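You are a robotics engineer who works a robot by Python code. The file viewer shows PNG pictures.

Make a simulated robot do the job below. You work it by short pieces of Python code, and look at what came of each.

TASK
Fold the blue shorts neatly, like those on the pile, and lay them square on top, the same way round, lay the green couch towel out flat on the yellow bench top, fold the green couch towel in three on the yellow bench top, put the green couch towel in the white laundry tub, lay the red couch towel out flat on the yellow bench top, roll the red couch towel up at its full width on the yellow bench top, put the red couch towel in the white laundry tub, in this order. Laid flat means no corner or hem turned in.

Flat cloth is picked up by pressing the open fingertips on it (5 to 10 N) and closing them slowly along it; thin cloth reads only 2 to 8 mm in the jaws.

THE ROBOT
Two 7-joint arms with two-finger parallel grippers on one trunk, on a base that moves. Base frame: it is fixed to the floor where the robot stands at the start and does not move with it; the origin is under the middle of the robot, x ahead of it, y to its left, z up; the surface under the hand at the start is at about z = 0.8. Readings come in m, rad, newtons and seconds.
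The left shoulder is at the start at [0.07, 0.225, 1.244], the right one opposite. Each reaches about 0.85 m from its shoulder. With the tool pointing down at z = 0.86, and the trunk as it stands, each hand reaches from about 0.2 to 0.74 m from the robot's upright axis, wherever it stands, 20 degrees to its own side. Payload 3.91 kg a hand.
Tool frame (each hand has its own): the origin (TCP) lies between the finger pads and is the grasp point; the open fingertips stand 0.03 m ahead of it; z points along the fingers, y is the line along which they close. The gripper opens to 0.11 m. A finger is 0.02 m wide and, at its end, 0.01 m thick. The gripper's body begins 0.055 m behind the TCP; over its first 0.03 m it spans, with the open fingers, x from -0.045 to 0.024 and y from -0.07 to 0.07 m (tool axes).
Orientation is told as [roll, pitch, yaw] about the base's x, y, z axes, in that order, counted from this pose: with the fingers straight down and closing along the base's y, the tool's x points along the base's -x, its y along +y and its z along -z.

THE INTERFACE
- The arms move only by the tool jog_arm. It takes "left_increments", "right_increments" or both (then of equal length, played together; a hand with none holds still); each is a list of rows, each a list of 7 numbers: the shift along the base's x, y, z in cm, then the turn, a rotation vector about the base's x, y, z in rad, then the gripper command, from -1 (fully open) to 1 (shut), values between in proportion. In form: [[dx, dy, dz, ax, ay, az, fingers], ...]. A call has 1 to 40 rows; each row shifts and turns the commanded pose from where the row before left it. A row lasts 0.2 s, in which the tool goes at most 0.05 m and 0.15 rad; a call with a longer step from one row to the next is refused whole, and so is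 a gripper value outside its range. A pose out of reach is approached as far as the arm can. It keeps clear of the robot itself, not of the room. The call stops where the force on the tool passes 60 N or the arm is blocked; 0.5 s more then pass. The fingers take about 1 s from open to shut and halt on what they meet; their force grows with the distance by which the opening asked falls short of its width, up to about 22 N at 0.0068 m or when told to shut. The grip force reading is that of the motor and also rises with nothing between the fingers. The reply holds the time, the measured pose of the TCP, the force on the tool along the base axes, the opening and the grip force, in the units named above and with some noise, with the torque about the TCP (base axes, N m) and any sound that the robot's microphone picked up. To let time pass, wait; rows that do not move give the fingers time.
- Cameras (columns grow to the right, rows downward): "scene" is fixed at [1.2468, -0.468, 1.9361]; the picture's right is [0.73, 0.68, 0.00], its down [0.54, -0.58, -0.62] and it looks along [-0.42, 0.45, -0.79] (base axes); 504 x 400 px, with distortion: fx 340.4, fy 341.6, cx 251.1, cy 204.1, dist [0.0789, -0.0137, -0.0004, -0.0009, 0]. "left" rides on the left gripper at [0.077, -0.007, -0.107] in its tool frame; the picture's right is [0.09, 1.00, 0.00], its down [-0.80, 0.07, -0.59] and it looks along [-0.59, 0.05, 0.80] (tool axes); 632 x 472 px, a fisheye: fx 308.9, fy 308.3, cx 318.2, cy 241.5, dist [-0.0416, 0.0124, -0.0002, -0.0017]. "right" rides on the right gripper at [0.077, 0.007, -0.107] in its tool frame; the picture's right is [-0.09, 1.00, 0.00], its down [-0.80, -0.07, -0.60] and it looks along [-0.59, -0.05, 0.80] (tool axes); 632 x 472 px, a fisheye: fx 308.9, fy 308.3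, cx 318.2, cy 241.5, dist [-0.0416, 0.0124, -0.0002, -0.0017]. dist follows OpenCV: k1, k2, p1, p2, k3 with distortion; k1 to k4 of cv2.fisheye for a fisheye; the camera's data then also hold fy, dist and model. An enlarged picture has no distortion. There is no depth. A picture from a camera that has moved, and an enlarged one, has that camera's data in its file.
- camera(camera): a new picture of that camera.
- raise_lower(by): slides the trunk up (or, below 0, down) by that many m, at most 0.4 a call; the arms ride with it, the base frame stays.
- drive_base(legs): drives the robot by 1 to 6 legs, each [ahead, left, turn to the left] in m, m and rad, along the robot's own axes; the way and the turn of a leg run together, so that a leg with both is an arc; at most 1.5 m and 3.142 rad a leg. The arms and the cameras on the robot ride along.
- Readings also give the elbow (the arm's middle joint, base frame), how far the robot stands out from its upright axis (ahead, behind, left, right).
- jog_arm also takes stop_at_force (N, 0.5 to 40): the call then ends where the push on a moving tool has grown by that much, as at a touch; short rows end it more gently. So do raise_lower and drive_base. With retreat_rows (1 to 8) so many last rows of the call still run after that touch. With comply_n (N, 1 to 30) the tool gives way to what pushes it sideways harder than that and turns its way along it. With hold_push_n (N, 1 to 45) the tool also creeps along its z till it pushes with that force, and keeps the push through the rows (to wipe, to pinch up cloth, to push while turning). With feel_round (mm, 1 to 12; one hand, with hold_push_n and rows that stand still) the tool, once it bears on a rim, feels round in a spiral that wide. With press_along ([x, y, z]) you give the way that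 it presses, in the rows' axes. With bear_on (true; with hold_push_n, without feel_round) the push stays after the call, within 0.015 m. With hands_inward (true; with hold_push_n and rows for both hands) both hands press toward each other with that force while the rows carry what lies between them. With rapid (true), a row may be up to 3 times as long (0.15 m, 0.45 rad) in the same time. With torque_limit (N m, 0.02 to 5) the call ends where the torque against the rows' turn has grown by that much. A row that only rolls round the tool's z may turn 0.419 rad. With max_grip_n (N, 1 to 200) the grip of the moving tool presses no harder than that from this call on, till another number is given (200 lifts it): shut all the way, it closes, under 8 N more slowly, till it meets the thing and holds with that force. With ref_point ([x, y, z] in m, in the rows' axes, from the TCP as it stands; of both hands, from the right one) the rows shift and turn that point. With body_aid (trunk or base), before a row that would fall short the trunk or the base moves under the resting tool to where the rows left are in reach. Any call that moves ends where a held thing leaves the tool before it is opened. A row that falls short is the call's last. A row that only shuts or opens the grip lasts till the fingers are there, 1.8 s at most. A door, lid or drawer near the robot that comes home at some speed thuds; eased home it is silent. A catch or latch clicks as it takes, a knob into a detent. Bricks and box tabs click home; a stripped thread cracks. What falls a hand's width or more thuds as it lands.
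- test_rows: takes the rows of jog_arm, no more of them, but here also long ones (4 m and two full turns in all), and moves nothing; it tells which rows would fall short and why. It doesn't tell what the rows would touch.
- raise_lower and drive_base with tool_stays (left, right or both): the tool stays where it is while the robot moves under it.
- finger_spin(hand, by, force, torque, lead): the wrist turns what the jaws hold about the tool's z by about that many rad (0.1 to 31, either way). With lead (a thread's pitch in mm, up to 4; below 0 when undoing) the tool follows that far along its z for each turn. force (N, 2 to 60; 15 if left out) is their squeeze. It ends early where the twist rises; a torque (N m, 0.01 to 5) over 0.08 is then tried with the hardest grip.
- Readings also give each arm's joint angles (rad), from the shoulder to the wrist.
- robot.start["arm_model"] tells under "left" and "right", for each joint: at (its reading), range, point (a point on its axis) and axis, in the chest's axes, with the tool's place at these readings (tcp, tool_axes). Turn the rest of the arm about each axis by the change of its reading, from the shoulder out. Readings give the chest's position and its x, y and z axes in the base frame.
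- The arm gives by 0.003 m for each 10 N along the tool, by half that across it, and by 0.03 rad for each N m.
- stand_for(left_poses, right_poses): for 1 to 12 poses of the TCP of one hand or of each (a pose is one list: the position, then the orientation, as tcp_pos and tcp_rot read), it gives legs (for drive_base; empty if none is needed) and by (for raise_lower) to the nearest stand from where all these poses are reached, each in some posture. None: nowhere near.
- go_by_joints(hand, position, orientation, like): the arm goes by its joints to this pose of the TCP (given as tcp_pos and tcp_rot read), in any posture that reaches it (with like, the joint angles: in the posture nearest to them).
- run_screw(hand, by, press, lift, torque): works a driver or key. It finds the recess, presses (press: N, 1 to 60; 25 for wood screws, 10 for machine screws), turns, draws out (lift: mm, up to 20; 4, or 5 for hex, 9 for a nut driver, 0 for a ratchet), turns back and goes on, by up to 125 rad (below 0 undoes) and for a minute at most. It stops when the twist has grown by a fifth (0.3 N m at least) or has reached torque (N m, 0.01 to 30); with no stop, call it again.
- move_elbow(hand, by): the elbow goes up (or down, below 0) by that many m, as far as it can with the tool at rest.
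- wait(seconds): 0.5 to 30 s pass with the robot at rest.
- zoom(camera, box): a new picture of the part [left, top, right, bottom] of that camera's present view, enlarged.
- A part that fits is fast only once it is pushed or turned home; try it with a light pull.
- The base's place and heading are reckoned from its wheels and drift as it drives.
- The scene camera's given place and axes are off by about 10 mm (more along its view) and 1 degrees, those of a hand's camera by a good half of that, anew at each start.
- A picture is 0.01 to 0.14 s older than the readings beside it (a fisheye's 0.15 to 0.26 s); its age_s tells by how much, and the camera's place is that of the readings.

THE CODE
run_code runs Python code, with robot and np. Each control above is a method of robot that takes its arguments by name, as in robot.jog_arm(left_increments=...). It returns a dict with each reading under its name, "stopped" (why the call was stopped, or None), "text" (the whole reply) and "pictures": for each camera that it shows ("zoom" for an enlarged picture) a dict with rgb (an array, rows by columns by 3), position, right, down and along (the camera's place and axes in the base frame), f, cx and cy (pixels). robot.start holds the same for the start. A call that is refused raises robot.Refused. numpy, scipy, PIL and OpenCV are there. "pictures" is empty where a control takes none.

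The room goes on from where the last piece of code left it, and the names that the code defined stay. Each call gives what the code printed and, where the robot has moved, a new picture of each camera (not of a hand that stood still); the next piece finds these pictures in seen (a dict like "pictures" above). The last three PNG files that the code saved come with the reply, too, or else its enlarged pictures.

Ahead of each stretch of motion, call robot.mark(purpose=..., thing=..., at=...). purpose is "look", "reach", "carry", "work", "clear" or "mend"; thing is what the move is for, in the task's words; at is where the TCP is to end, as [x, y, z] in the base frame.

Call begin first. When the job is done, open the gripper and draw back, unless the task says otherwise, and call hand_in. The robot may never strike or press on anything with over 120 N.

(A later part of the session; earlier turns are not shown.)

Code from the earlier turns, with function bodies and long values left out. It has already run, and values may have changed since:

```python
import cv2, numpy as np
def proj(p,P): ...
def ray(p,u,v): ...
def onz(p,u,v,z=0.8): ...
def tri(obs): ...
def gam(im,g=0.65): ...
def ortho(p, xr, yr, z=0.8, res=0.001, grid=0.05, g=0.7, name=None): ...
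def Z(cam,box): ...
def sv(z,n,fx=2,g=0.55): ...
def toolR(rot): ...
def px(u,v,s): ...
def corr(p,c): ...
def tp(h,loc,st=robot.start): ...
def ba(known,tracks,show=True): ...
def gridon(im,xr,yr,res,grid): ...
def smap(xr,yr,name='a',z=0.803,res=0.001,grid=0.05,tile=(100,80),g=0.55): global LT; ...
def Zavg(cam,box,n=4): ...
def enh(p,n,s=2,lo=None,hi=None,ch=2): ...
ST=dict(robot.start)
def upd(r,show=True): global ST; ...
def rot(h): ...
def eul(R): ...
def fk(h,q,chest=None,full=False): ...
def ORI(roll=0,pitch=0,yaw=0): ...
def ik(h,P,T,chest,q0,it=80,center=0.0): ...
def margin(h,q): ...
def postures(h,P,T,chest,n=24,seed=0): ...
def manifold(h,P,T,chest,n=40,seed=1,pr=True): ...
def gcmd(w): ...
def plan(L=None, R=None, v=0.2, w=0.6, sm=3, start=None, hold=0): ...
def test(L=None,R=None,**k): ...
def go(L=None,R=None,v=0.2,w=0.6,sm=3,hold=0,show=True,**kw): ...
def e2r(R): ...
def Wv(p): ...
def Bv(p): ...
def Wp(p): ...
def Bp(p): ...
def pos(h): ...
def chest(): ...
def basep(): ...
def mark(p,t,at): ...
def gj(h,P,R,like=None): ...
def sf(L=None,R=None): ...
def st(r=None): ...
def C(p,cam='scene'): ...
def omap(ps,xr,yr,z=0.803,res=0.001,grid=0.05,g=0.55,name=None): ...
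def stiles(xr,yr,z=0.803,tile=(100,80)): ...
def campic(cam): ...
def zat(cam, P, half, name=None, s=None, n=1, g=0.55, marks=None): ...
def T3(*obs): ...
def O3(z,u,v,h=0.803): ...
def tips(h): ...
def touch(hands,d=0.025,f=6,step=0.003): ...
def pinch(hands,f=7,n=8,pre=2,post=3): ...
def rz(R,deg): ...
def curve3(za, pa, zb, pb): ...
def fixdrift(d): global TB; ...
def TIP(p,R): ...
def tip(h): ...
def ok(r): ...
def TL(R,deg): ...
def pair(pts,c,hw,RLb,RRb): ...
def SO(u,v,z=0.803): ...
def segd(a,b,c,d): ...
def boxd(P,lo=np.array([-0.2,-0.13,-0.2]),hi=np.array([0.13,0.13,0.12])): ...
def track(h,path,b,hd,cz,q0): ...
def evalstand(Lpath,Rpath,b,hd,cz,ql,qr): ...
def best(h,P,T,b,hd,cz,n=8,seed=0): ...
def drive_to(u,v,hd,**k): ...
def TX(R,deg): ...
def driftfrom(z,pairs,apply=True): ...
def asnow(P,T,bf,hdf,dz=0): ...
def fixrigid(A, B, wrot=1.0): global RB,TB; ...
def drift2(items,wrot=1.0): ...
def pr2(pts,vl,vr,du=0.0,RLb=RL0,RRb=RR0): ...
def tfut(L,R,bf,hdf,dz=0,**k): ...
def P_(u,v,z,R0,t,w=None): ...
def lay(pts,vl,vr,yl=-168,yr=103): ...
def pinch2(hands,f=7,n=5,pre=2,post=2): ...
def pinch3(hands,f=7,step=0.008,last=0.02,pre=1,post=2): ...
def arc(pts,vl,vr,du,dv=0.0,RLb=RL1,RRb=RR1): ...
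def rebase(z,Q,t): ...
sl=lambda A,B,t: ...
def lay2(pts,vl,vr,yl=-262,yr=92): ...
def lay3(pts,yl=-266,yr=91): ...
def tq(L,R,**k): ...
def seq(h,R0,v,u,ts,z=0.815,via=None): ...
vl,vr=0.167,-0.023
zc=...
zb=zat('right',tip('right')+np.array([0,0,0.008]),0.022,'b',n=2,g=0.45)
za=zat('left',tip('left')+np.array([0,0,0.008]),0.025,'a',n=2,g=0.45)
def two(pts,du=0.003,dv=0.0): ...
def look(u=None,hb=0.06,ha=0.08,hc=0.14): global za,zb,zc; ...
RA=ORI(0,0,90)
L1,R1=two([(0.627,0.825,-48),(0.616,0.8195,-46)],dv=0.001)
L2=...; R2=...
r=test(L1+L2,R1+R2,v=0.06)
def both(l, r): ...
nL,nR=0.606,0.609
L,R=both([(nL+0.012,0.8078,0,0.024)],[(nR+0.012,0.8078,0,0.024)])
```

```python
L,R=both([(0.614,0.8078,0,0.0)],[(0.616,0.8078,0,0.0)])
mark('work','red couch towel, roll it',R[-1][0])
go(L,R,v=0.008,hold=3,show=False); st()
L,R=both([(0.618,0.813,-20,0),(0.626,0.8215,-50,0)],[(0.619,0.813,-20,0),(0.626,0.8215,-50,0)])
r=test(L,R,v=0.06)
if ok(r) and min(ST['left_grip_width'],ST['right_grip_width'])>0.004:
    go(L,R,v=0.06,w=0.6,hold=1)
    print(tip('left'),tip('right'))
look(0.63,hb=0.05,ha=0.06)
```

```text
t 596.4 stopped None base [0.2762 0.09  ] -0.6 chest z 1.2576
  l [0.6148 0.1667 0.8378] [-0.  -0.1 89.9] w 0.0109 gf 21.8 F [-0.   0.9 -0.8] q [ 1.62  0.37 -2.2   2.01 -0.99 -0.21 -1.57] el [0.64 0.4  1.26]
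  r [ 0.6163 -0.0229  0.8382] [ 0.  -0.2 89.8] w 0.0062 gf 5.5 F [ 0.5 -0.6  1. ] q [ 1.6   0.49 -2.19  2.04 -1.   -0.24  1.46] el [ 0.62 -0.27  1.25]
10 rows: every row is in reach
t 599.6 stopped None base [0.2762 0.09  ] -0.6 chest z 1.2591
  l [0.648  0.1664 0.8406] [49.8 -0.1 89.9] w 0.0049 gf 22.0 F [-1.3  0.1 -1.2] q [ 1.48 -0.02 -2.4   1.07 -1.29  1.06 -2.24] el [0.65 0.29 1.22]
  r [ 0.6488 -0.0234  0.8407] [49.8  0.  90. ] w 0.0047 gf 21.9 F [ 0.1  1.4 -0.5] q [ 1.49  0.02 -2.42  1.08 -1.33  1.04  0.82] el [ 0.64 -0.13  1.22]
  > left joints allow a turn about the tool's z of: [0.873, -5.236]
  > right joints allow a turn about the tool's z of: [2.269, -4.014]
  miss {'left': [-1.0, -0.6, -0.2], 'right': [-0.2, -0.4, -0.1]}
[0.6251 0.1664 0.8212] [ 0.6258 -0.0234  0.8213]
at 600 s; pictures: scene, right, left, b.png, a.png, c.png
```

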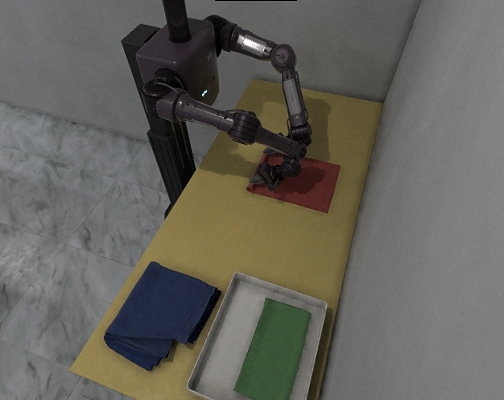

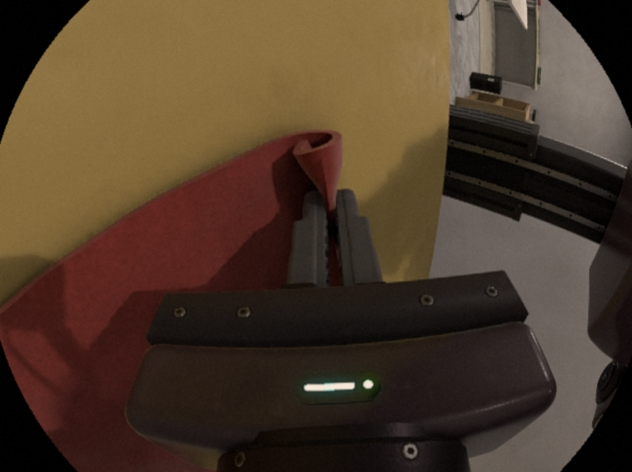

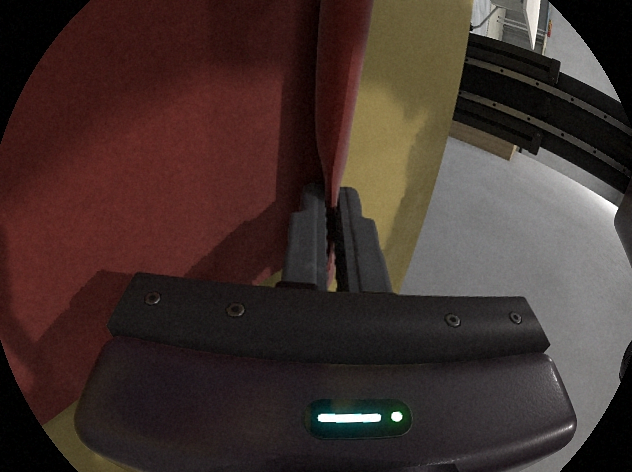

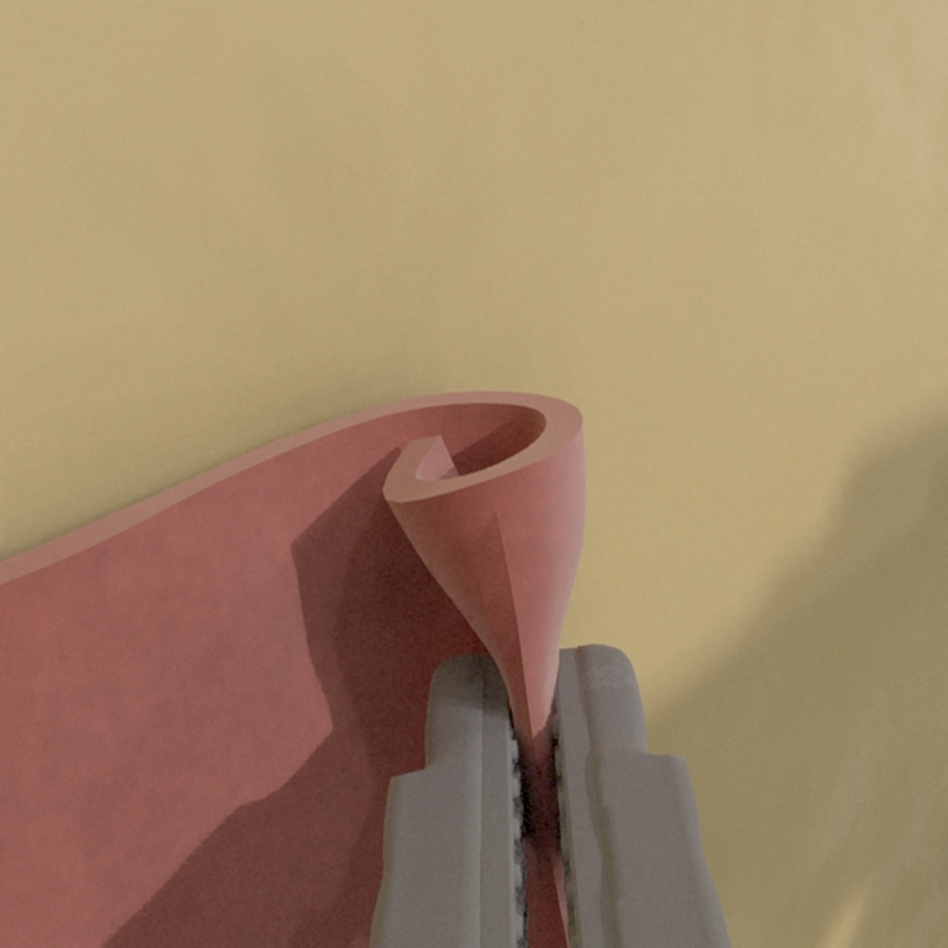

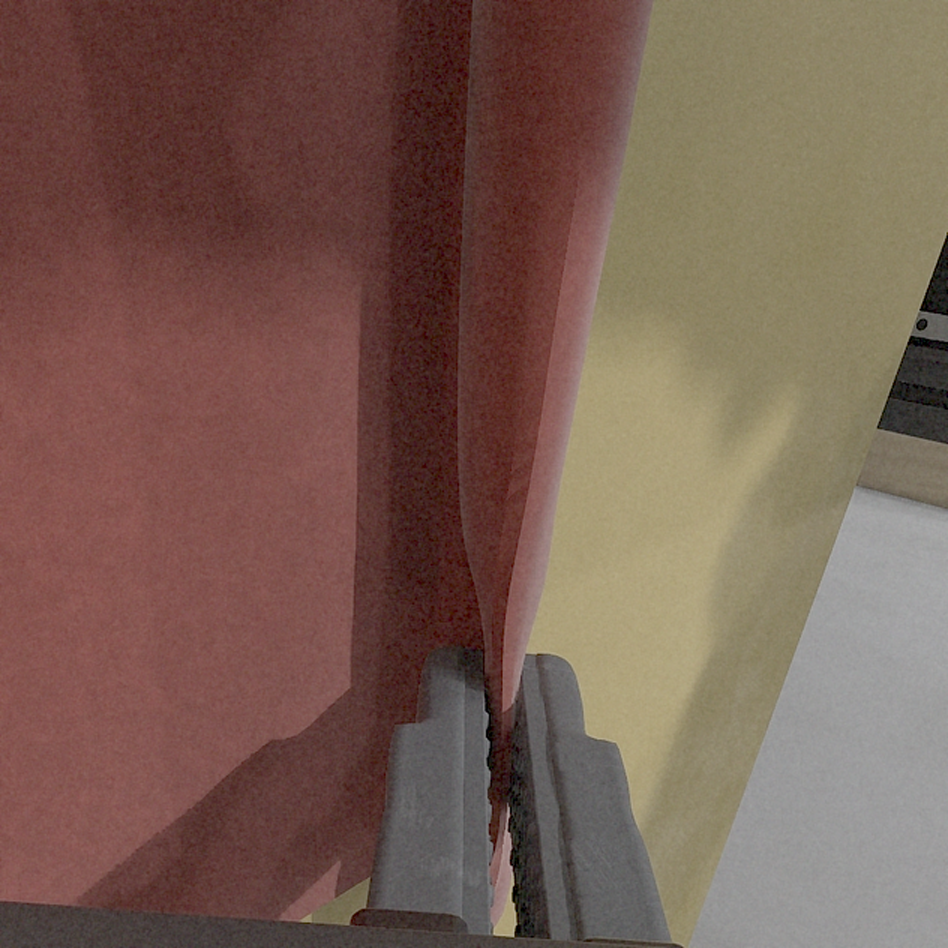

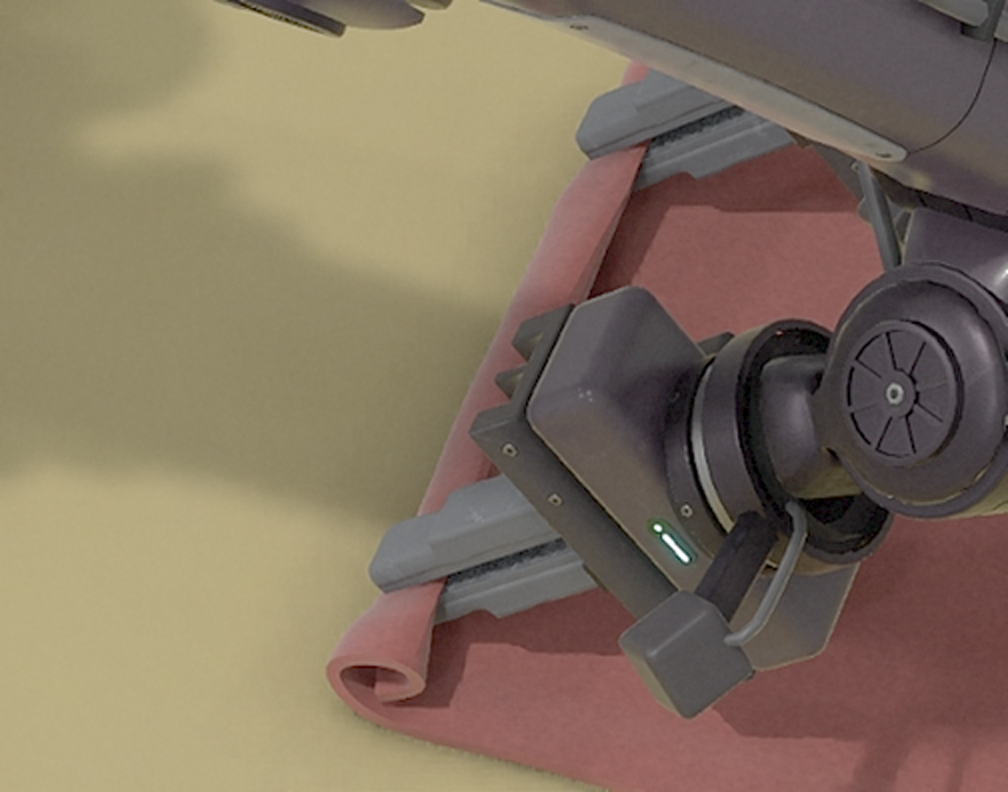

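```python
def nf(un,zn,t,w):
    # pose from the near fingertip's pad edge
    a=np.radians(t); return (un+w/2*np.cos(a),zn+w/2*np.sin(a),t,w)
p=[nf(0.6215,0.8305,-48,0.02),nf(0.640,0.829,-38,0.024),nf(0.660,0.826,-25,0.03),nf(0.680,0.824,-15,0.036),nf(0.676,0.842,-6,0.045),(0.652,0.858,0,0.055)]
L,R=both(p,p)
r=test(L,R,v=0.06)
if ok(r):
    mark('work','red couch towel, roll it',R[3][0])
    go(L[:1],R[:1],v=0.03,hold=2,show=False)
    go(L[1:],R[1:],v=0.06,w=0.6,hold=1)
    look(0.645)
```

```text
15 rows: every row is in reach
t 604.9 stopped None base [0.2762 0.09  ] -0.6 chest z 1.258
  l [0.6528 0.1676 0.8879] [ 0.2  0.1 90. ] w 0.0559 gf 0.1 F [ 0.8  0.2 -0.3] q [ 1.73  0.42 -2.13  2.   -1.06 -0.06 -1.61] el [0.63 0.42 1.29]
  r [ 0.6516 -0.0226  0.8884] [-0.1 -0.2 89.6] w 0.0546 gf 0.0 F [-0.2  0.5  0.1] q [ 1.76  0.5  -2.17  2.04 -1.04 -0.07  1.47] el [ 0.61 -0.27  1.3 ]
  > left joints allow a turn about the tool's z of: [1.571, -4.712]
  > right joints allow a turn about the tool's z of: [1.571, -4.538]
  miss {'left': [0.8, 0.6, -0.1], 'right': [-0.4, 0.4, 0.4]}
at 605 s; pictures: scene, right, left, b.png, a.png, c.png
```

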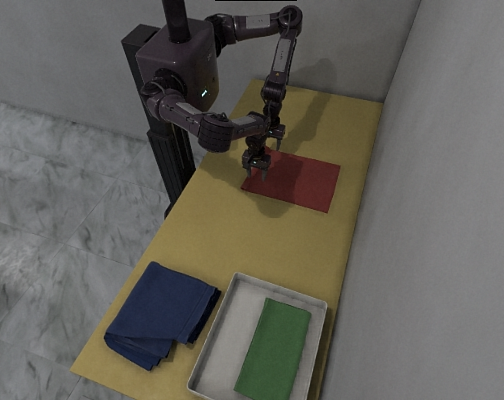

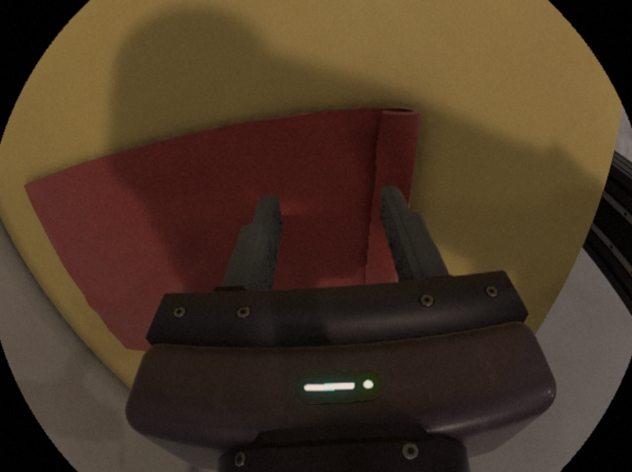

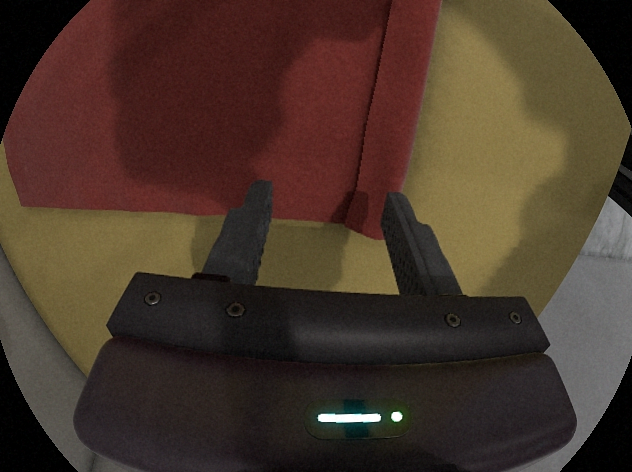

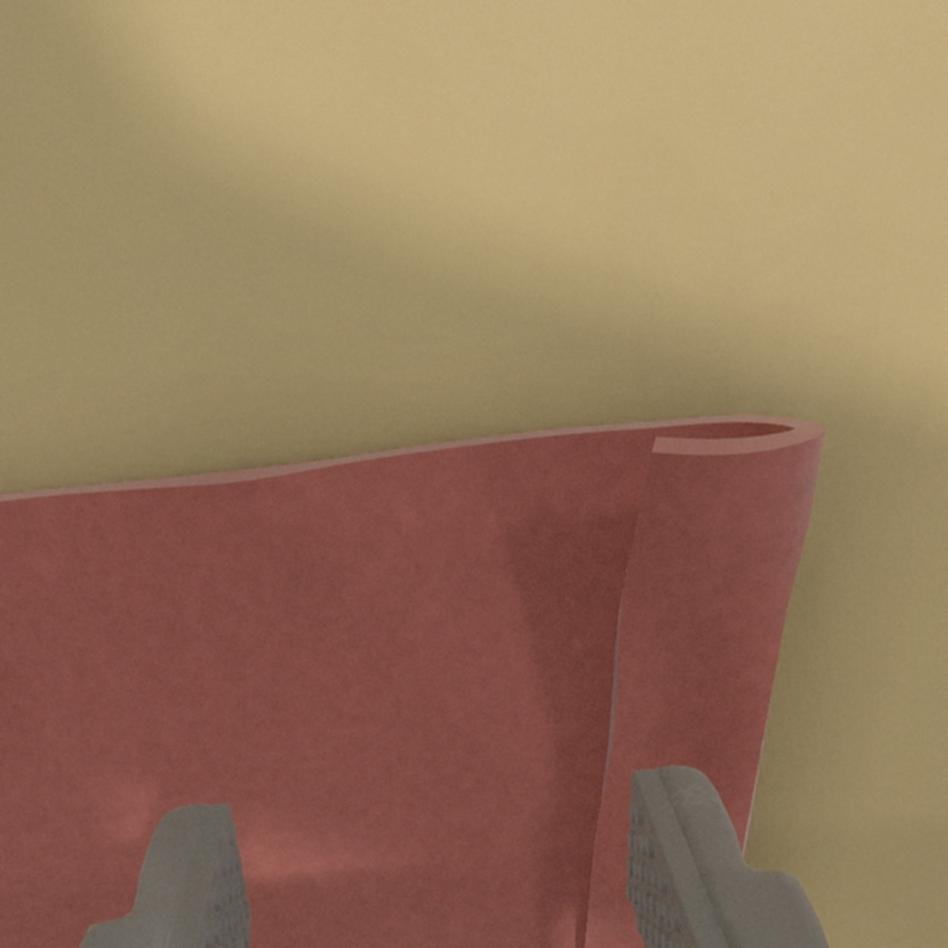

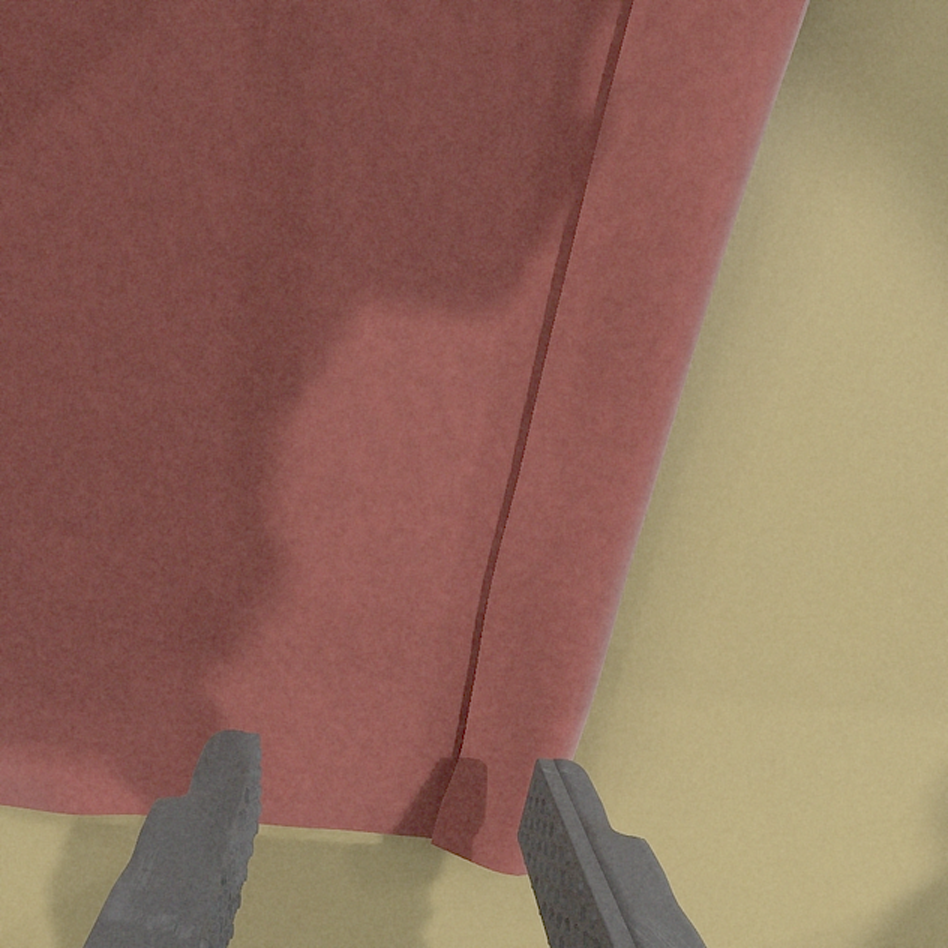

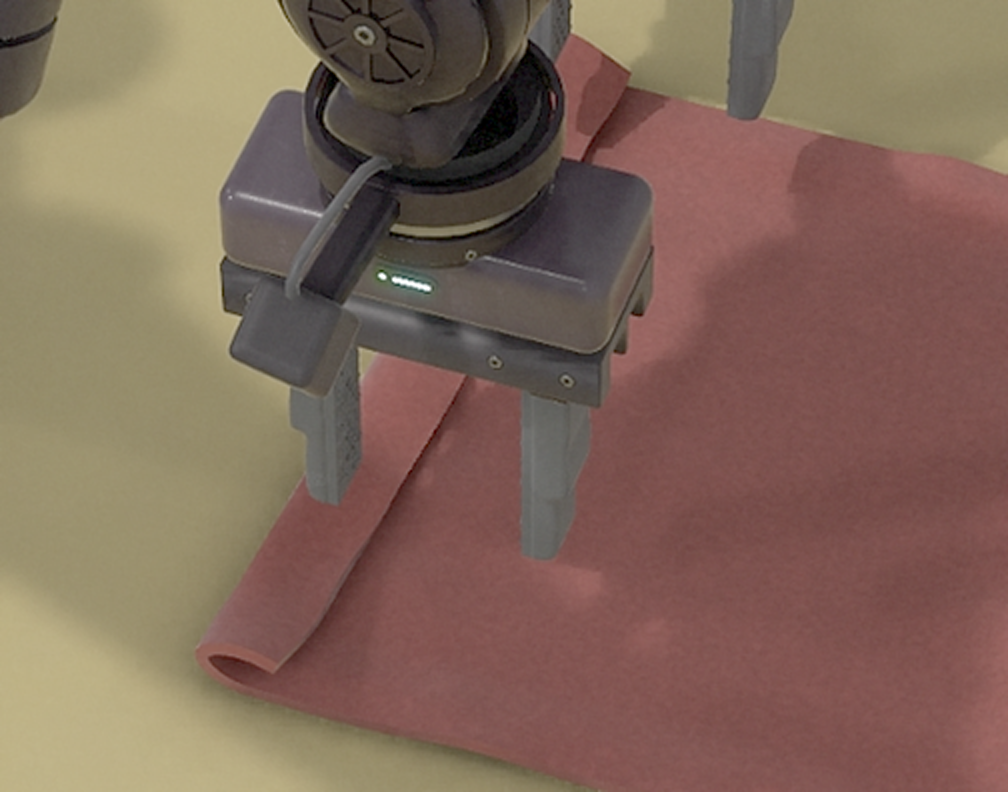

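```python
T3((zb,655,443),(zc,277,667)); T3((zb,823,430),(zc,198,657)); T3((za,432,843),(zc,630,72))
for h in (0.812,0.818):
    print(h,'R hem',[O3(zb,*p,h).round(4).tolist()[:2] for p in [(653,450),(620,600),(606,760),(590,900)]])
    print('L hem',[O3(za,*p,h).round(4).tolist()[:2] for p in [(432,843),(465,690),(510,470),(565,230)]])
print('R nose',[O3(zb,*p,0.812).round(4).tolist()[:2] for p in [(823,435),(795,590),(765,740),(745,850)]])
print('L nose',[O3(za,*p,0.812).round(4).tolist()[:2] for p in [(575,760),(600,690),(660,470),(730,230)]])
smap((0.55,1.02),(-0.13,0.27),'c',z=0.808,res=0.0006)
```

```text
[ 0.6149 -0.0631  0.8144] miss mm [0.9 0.9]
[ 0.5882 -0.0606  0.806 ] miss mm [1.4 1.4]
[0.6347 0.2092 0.8134] miss mm [0.5 0.5]
0.812 R hem [[0.6138, -0.0618], [0.6184, -0.0395], [0.6205, -0.0112], [0.6233, 0.018]]
L hem [[0.634, 0.2099], [0.6322, 0.1618], [0.6308, 0.1112], [0.6287, 0.0715]]
0.818 R hem [[0.6149, -0.0632], [0.6194, -0.0416], [0.6214, -0.0142], [0.6241, 0.014]]
L hem [[0.635, 0.206], [0.6332, 0.1595], [0.6319, 0.1106], [0.6298, 0.0722]]
R nose [[0.5886, -0.0612], [0.5904, -0.0382], [0.5929, -0.0121], [0.5946, 0.0099]]
L nose [[0.5985, 0.179], [0.5972, 0.1587], [0.5981, 0.1083], [0.5979, 0.0687]]
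at 605 s; pictures: c.png
```

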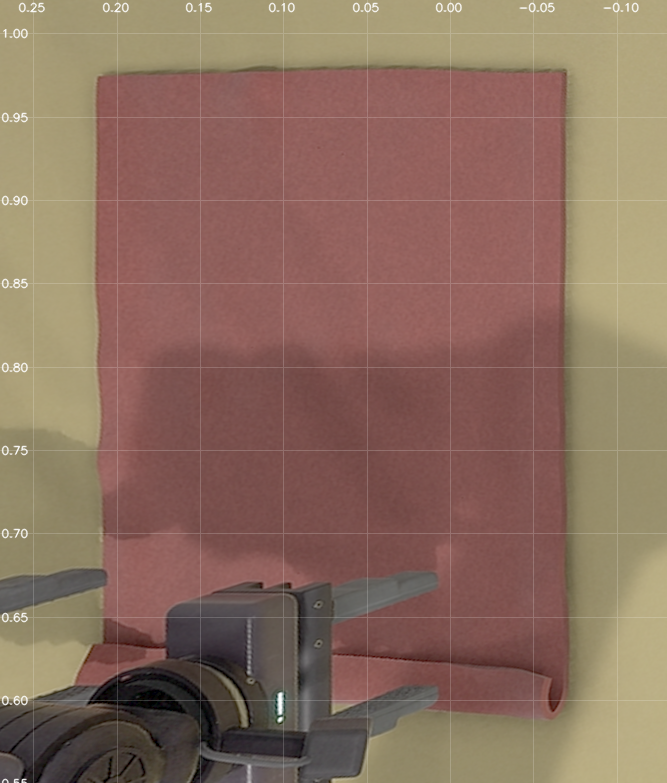

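```python
nL,nR=0.593,0.588
lp=[nf(nL,0.824,8,0.047),nf(nL,0.8065,13,0.047)]; rp=[nf(nR,0.824,10,0.04),nf(nR,0.8065,15,0.04)]
L,R=both(lp,rp)
L1,R1=both([nf(nL+0.003,0.807,10,0.02),nf(nL+0.005,0.8075,6,0.005)[:3]+(0,)],[nf(nR+0.003,0.807,12,0.018),nf(nR+0.005,0.8075,6,0.005)[:3]+(0,)])
L2,R2=both([(0.607,0.816,-20,0),(0.624,0.8205,-50,0)],[(0.605,0.816,-20,0),(0.627,0.8205,-50,0)])
r=test(L+L1+L2,R+R1+R2)
if ok(r):
    mark('reach','red couch towel, the turned hem',R[-1][0])
    go(L,R,v=0.08,show=False)
    mark('work','red couch towel, roll it',R2[-1][0])
    go(L1,R1,v=0.02,hold=4,show=False); print(ST['left_grip_width'],ST['right_grip_width'],ST['left_finger_force'],ST['right_finger_force'])
    z0b=zat('right',[0.6,-0.05,0.818],0.05,'d',n=1)
    if min(ST['left_grip_width'],ST['right_grip_width'])>0.002:
        go(L2,R2,v=0.06,w=0.6,hold=1)
    print(tip('left'),tip('right'))
    look(0.63,hb=0.05,ha=0.06)
```

```text
15 rows: every row is in reach
0.0052 0.0042 21.8 21.9
t 612.2 stopped None base [0.2762 0.09  ] -0.6 chest z 1.2565
  l [0.6474 0.1674 0.8384] [50.1  0.2 90.2] w 0.0044 gf 22.1 F [-1.4  0.5 -2.1] q [ 1.49 -0.01 -2.41  1.08 -1.27  1.08 -2.23] el [0.65 0.29 1.22]
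  r [ 0.6503 -0.0232  0.839 ] [50.  -0.4 89.9] w 0.0039 gf 20.7 F [-0.3  0.5  1.1] q [ 1.5   0.01 -2.45  1.08 -1.29  1.08  0.83] el [ 0.64 -0.13  1.22]
  > left joints allow a turn about the tool's z of: [0.873, -5.411]
  > right joints allow a turn about the tool's z of: [2.269, -3.84]
  miss {'left': [0.4, 0.4, -1.4], 'right': [0.3, -0.2, -0.8]}
[0.6244 0.1673 0.8191] [ 0.6273 -0.023   0.8197]
at 612 s; pictures: scene, right, left, b.png, a.png, c.png
```

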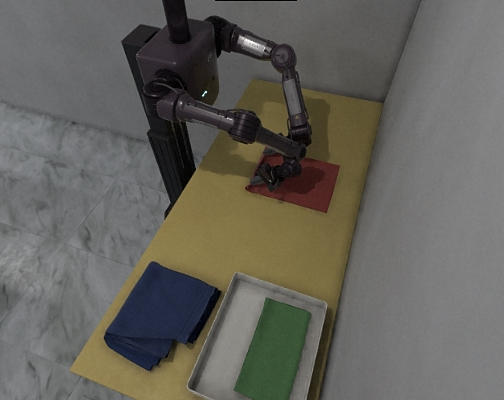

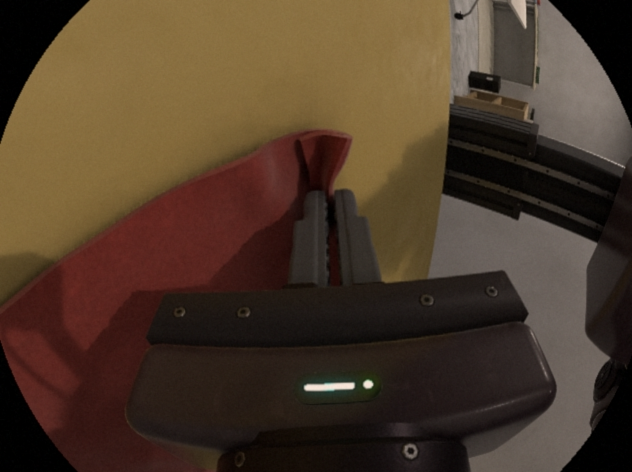

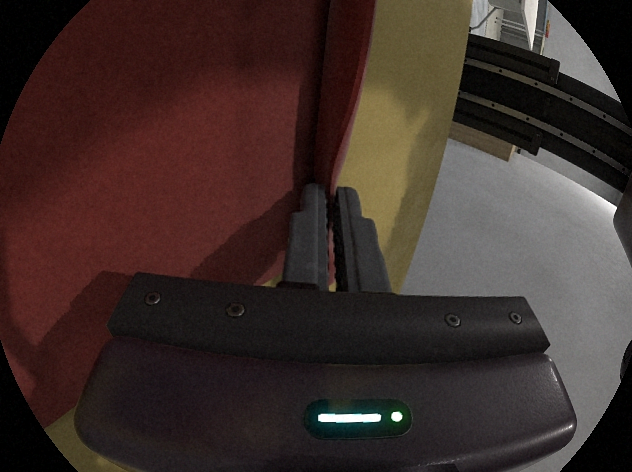

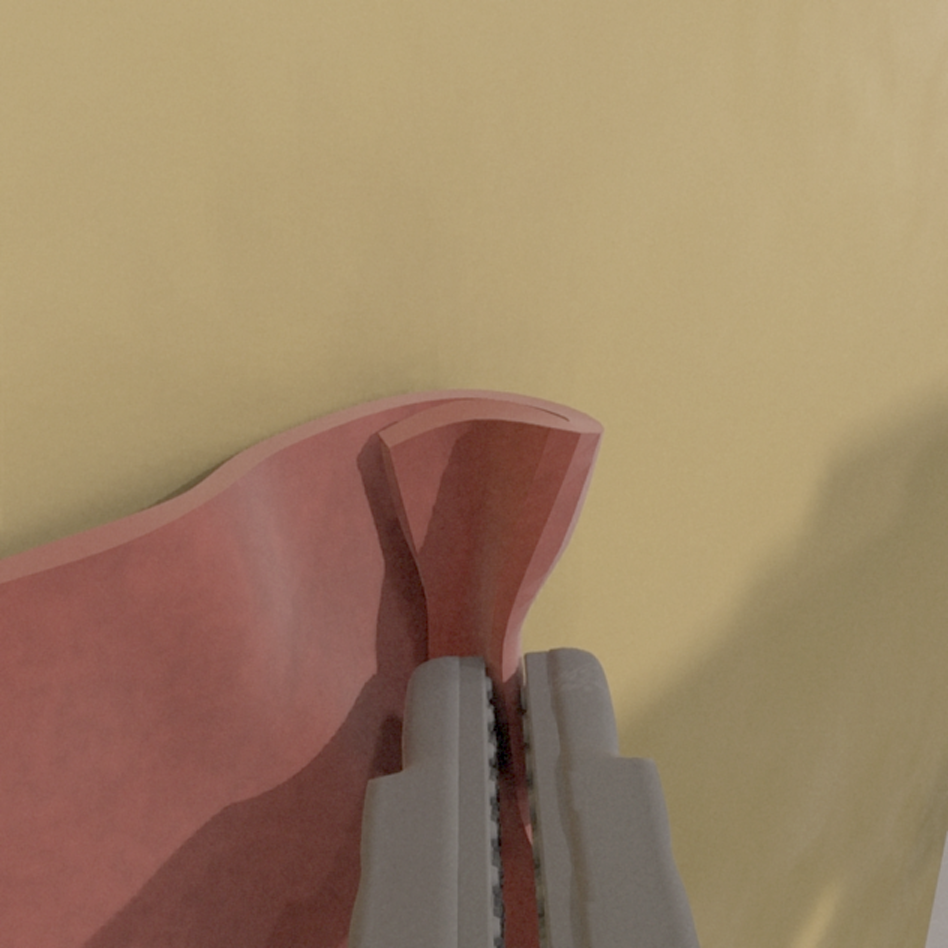

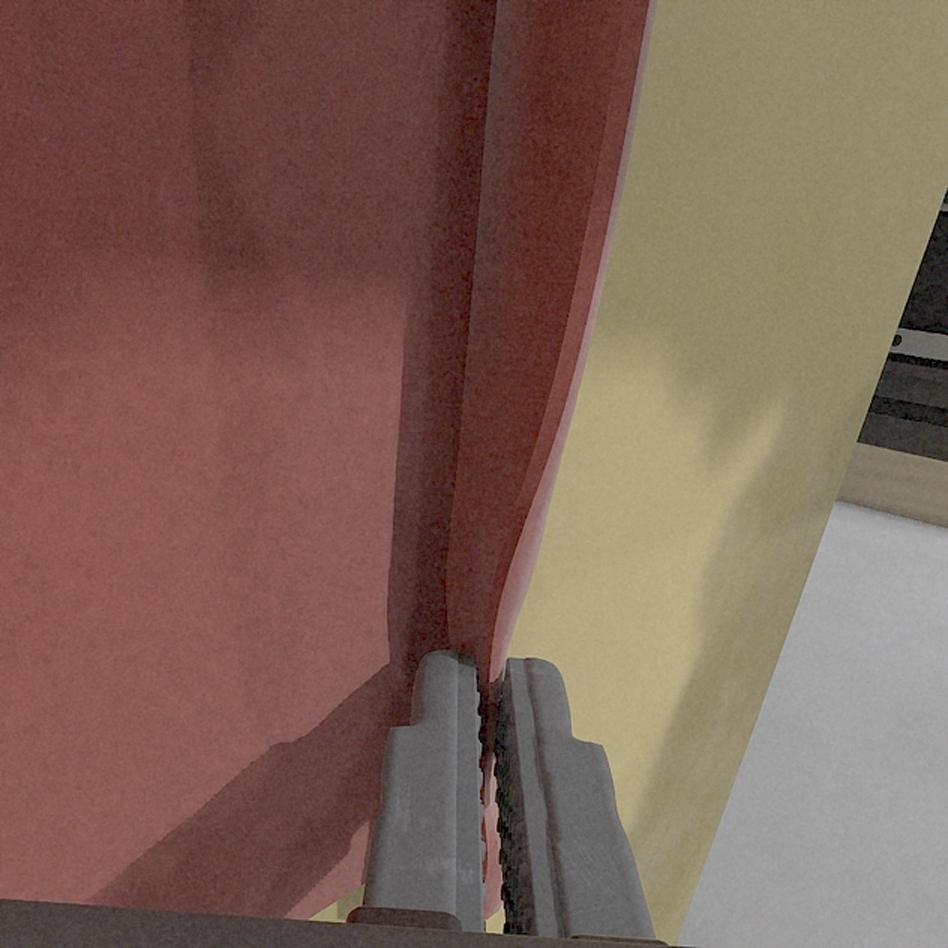

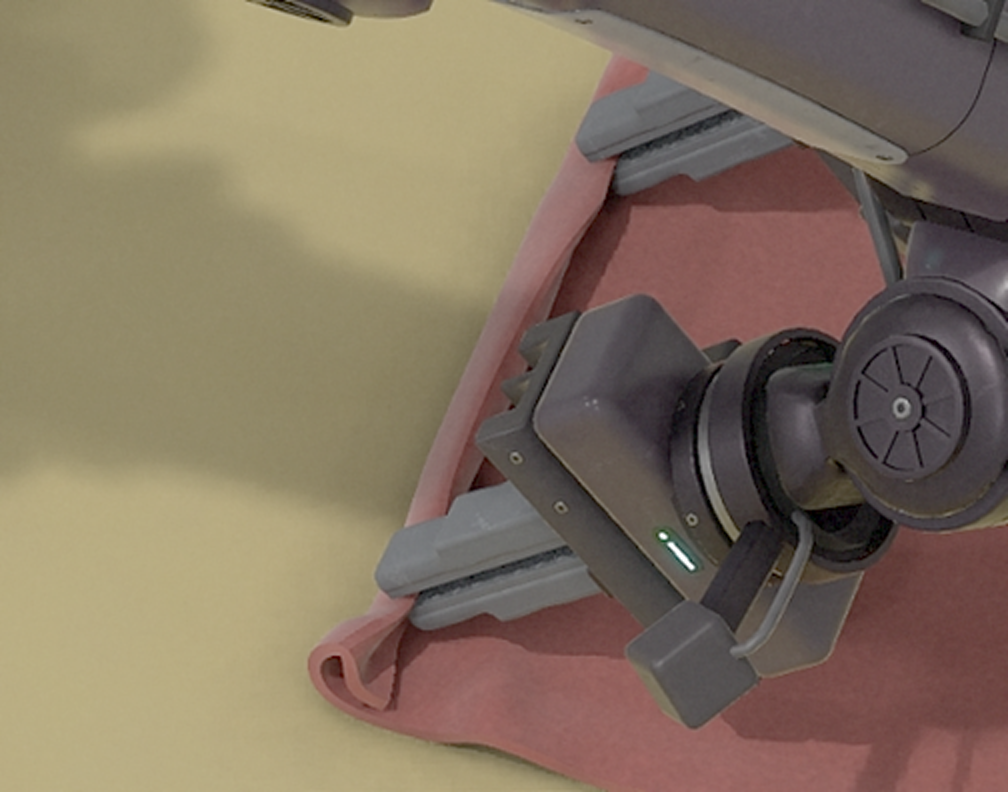

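```python
lp=[(0.626,0.836,-48,0),(0.640,0.843,-48,0),(0.654,0.833,-48,0),(0.663,0.822,-47,0)]
rp=[(0.628,0.836,-48,0),(0.643,0.843,-48,0),(0.657,0.833,-48,0),(0.667,0.822,-47,0)]
L,R=both(lp,rp)
r=test(L,R,v=0.05)
if ok(r):
    mark('work','red couch towel, roll it',R[-1][0])
    go(L,R,v=0.05,w=0.6,sm=1,hold=1)
    print(tip('left'),tip('right'))
    look(0.645,hb=0.05,ha=0.06)
```

```text
9 rows: every row is in reach
t 614.0 stopped None base [0.2762 0.09  ] -0.6 chest z 1.2594
  l [0.6724 0.1669 0.856 ] [48.2 -0.3 89.7] w 0.0044 gf 22.1 F [-1.3  0.9 -0.9] q [ 1.53 -0.07 -2.47  1.02 -1.28  1.15 -2.27] el [0.65 0.28 1.23]
  r [ 0.6832 -0.0228  0.8497] [47.6  0.2 89.9] w 0.0039 gf 21.1 F [-0.4 -0.1 -0.1] q [ 1.49 -0.08 -2.52  0.91 -1.39  1.16  0.7 ] el [ 0.64 -0.11  1.22]
  > left hand out of reach, approached as far as the arm can: row 6 (row 6: the arm would meet the other arm; short by 0.009 m and 0.0 rad)
  > left joints allow a turn about the tool's z of: [0.873, 0.0]
  > right joints allow a turn about the tool's z of: [0.0, -3.665]
  miss {'left': [-12.5, -0.1, 13.5], 'right': [-5.7, 0.2, 7.2]}
[0.6501 0.1671 0.836 ] [ 0.6611 -0.0228  0.8295]
at 614 s; pictures: scene, right, left, b.png, a.png, c.png
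```

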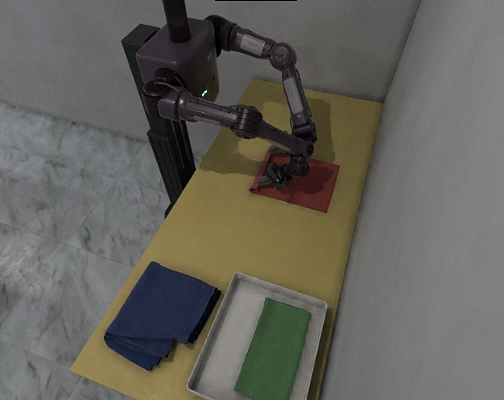

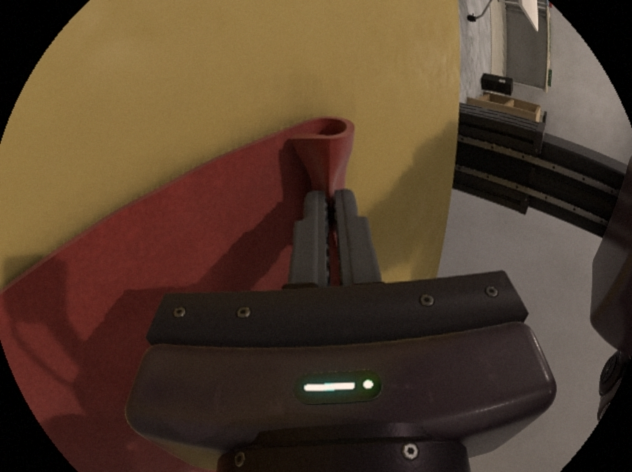

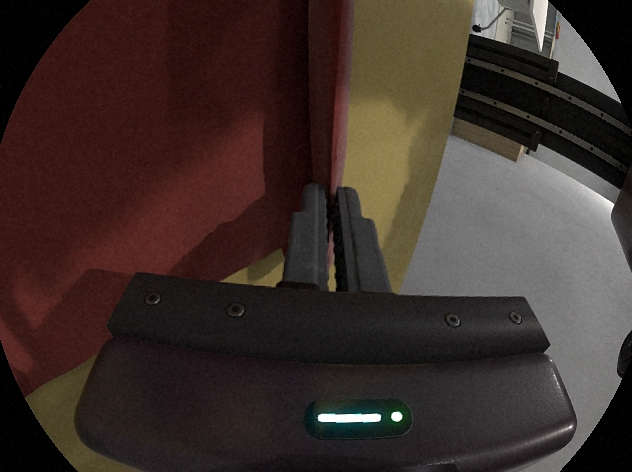

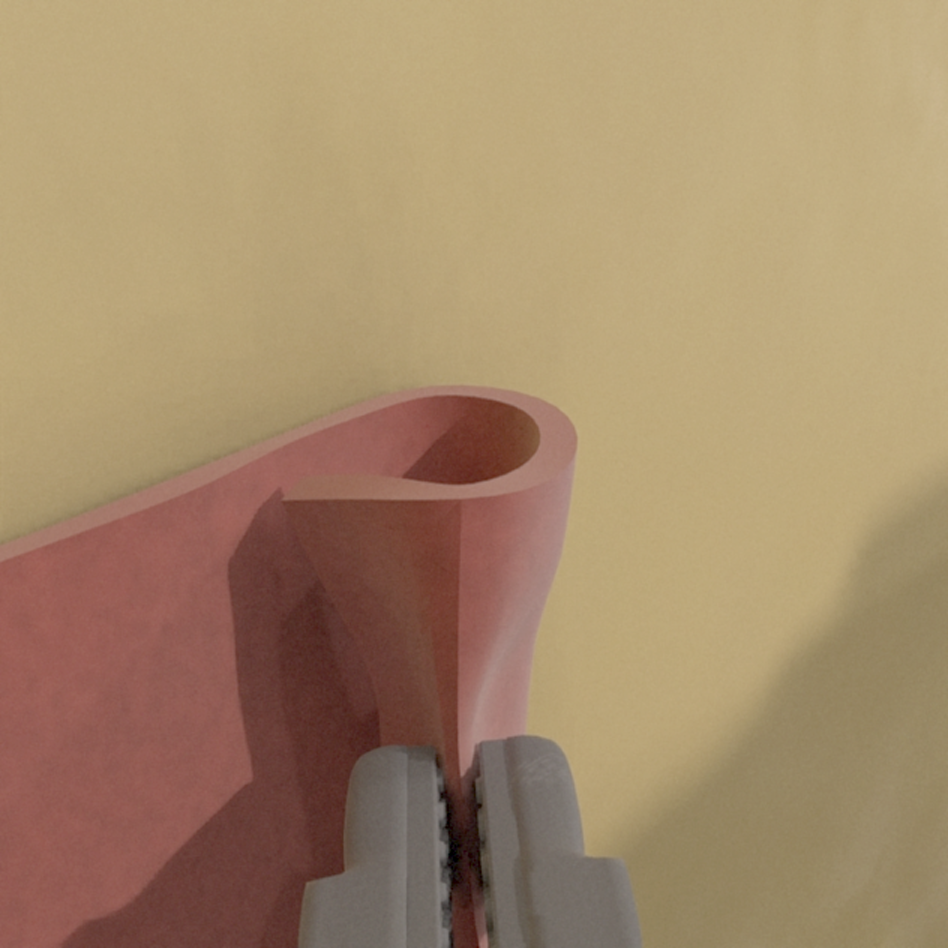

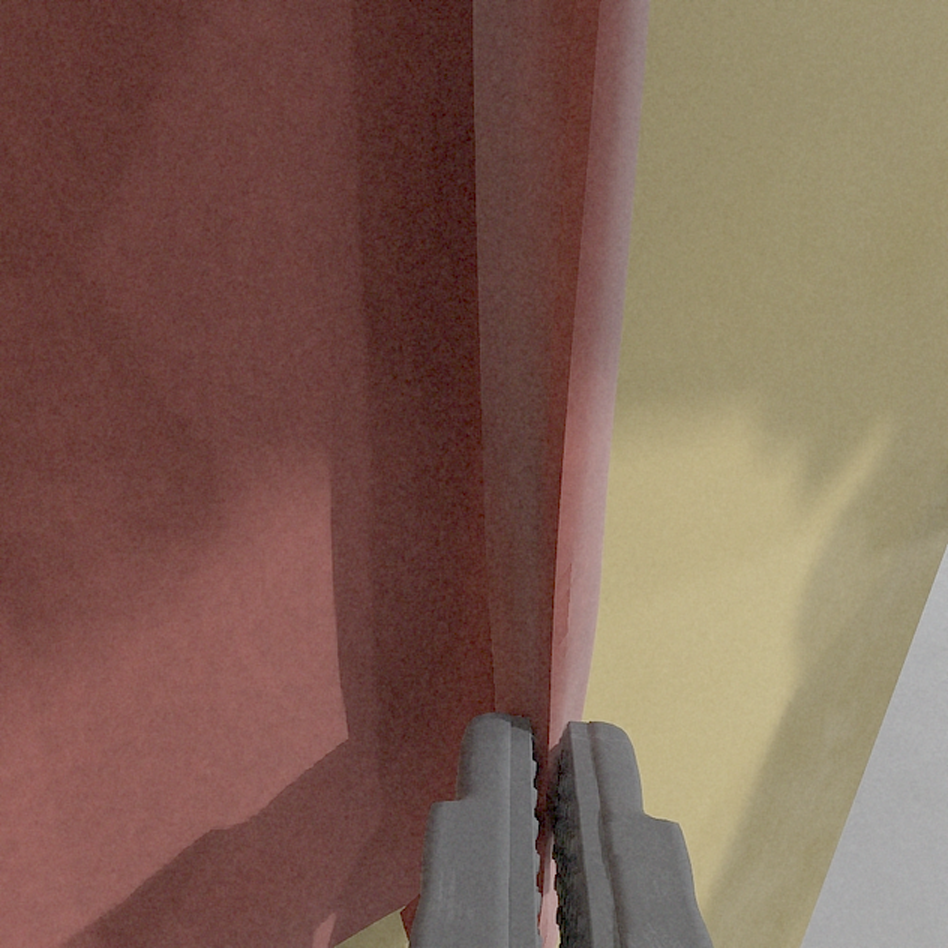

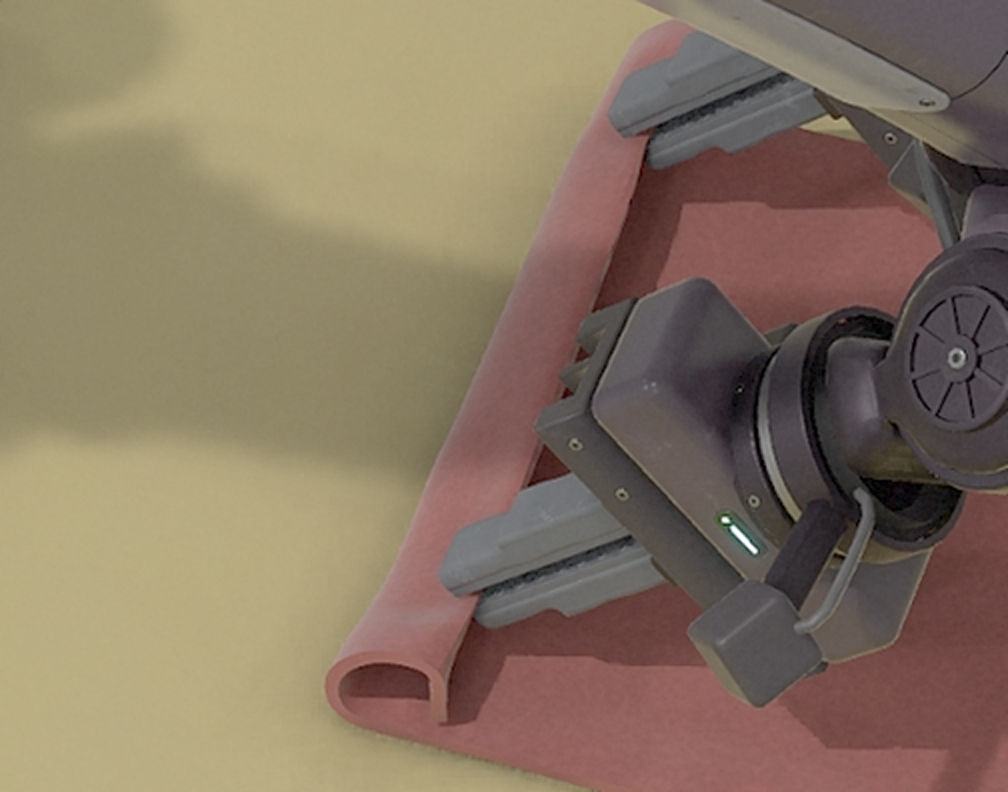

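```python
T3((zb,285,495),(zc,444,722)); T3((zb,460,495),(zc,436,672)); T3((zb,570,430),(zc,330,690))
print([O3(za,*p,h).round(4).tolist() for p in [(495,690),(483,400),(473,10)] for h in (0.808,0.815)])
for t in (-46,-43,-40,-36):
    L,R=both([(0.660,0.826,(t-47)/2,0),(0.670,0.8195,t,0)],[(0.666,0.825,(t-47)/2,0),(0.674,0.8195,t,0)])
    print(t,tq(L,R,v=0.05)[:150])
```

```text
[ 0.6675 -0.0626  0.8116] miss mm [1.3 1.3]
[ 0.6663 -0.0655  0.837 ] miss mm [1. 1.]
[ 0.6335 -0.065   0.8222] miss mm [5.6 5.6]
[[0.6289, 0.168, 0.808], [0.6371, 0.1631, 0.815], [0.6378, 0.1168, 0.808], [0.6454, 0.1151, 0.815], [0.6443, 0.0731, 0.808], [0.6515, 0.0742, 0.815]]
-46 every row is in reach
-43 every row is in reach
-40 every row is in reach
-36 every row is in reach
at 614 s; pictures: scene
```

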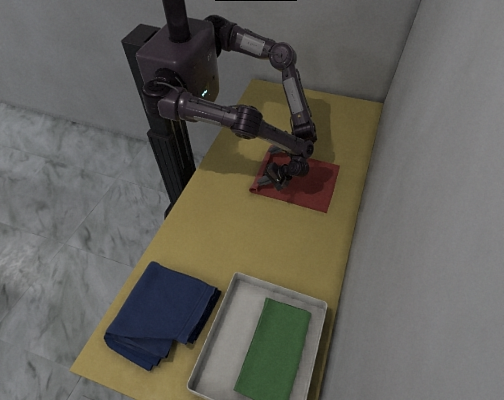

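```python
L,R=both([(0.656,0.826,-45,0),(0.670,0.8205,-41,0)],[(0.663,0.824,-45,0),(0.677,0.8205,-41,0)])
mark('work','red couch towel, roll it',R[-1][0])
go(L,R,v=0.03,w=0.6,sm=1,hold=1)
print(tip('left'),tip('right'))
look(0.655,hb=0.05,ha=0.06)
```

```text
t 615.3 stopped None base [0.2762 0.09  ] -0.6 chest z 1.2581
  l [0.6894 0.1671 0.8429] [41.2 -0.1 90.1] w 0.0044 gf 21.6 F [-2.3  0.8 -2. ] q [ 1.53  0.   -2.38  1.06 -1.23  0.97 -2.19] el [0.65 0.3  1.23]
  r [ 0.6965 -0.023   0.8434] [41.4  0.  89.9] w 0.0039 gf 20.9 F [ 1.2 -0.1 -0.2] q [ 1.52  0.02 -2.41  1.01 -1.3   0.98  0.83] el [ 0.65 -0.13  1.23]
  > left joints allow a turn about the tool's z of: [1.047, -5.236]
  > right joints allow a turn about the tool's z of: [2.269, -4.014]
  miss {'left': [-0.3, 0.1, -0.2], 'right': [-0.2, -0.0, 0.3]}
[0.6696 0.1671 0.8203] [ 0.6766 -0.023   0.8209]
at 615 s; pictures: scene, right, left, b.png, a.png, c.png
```

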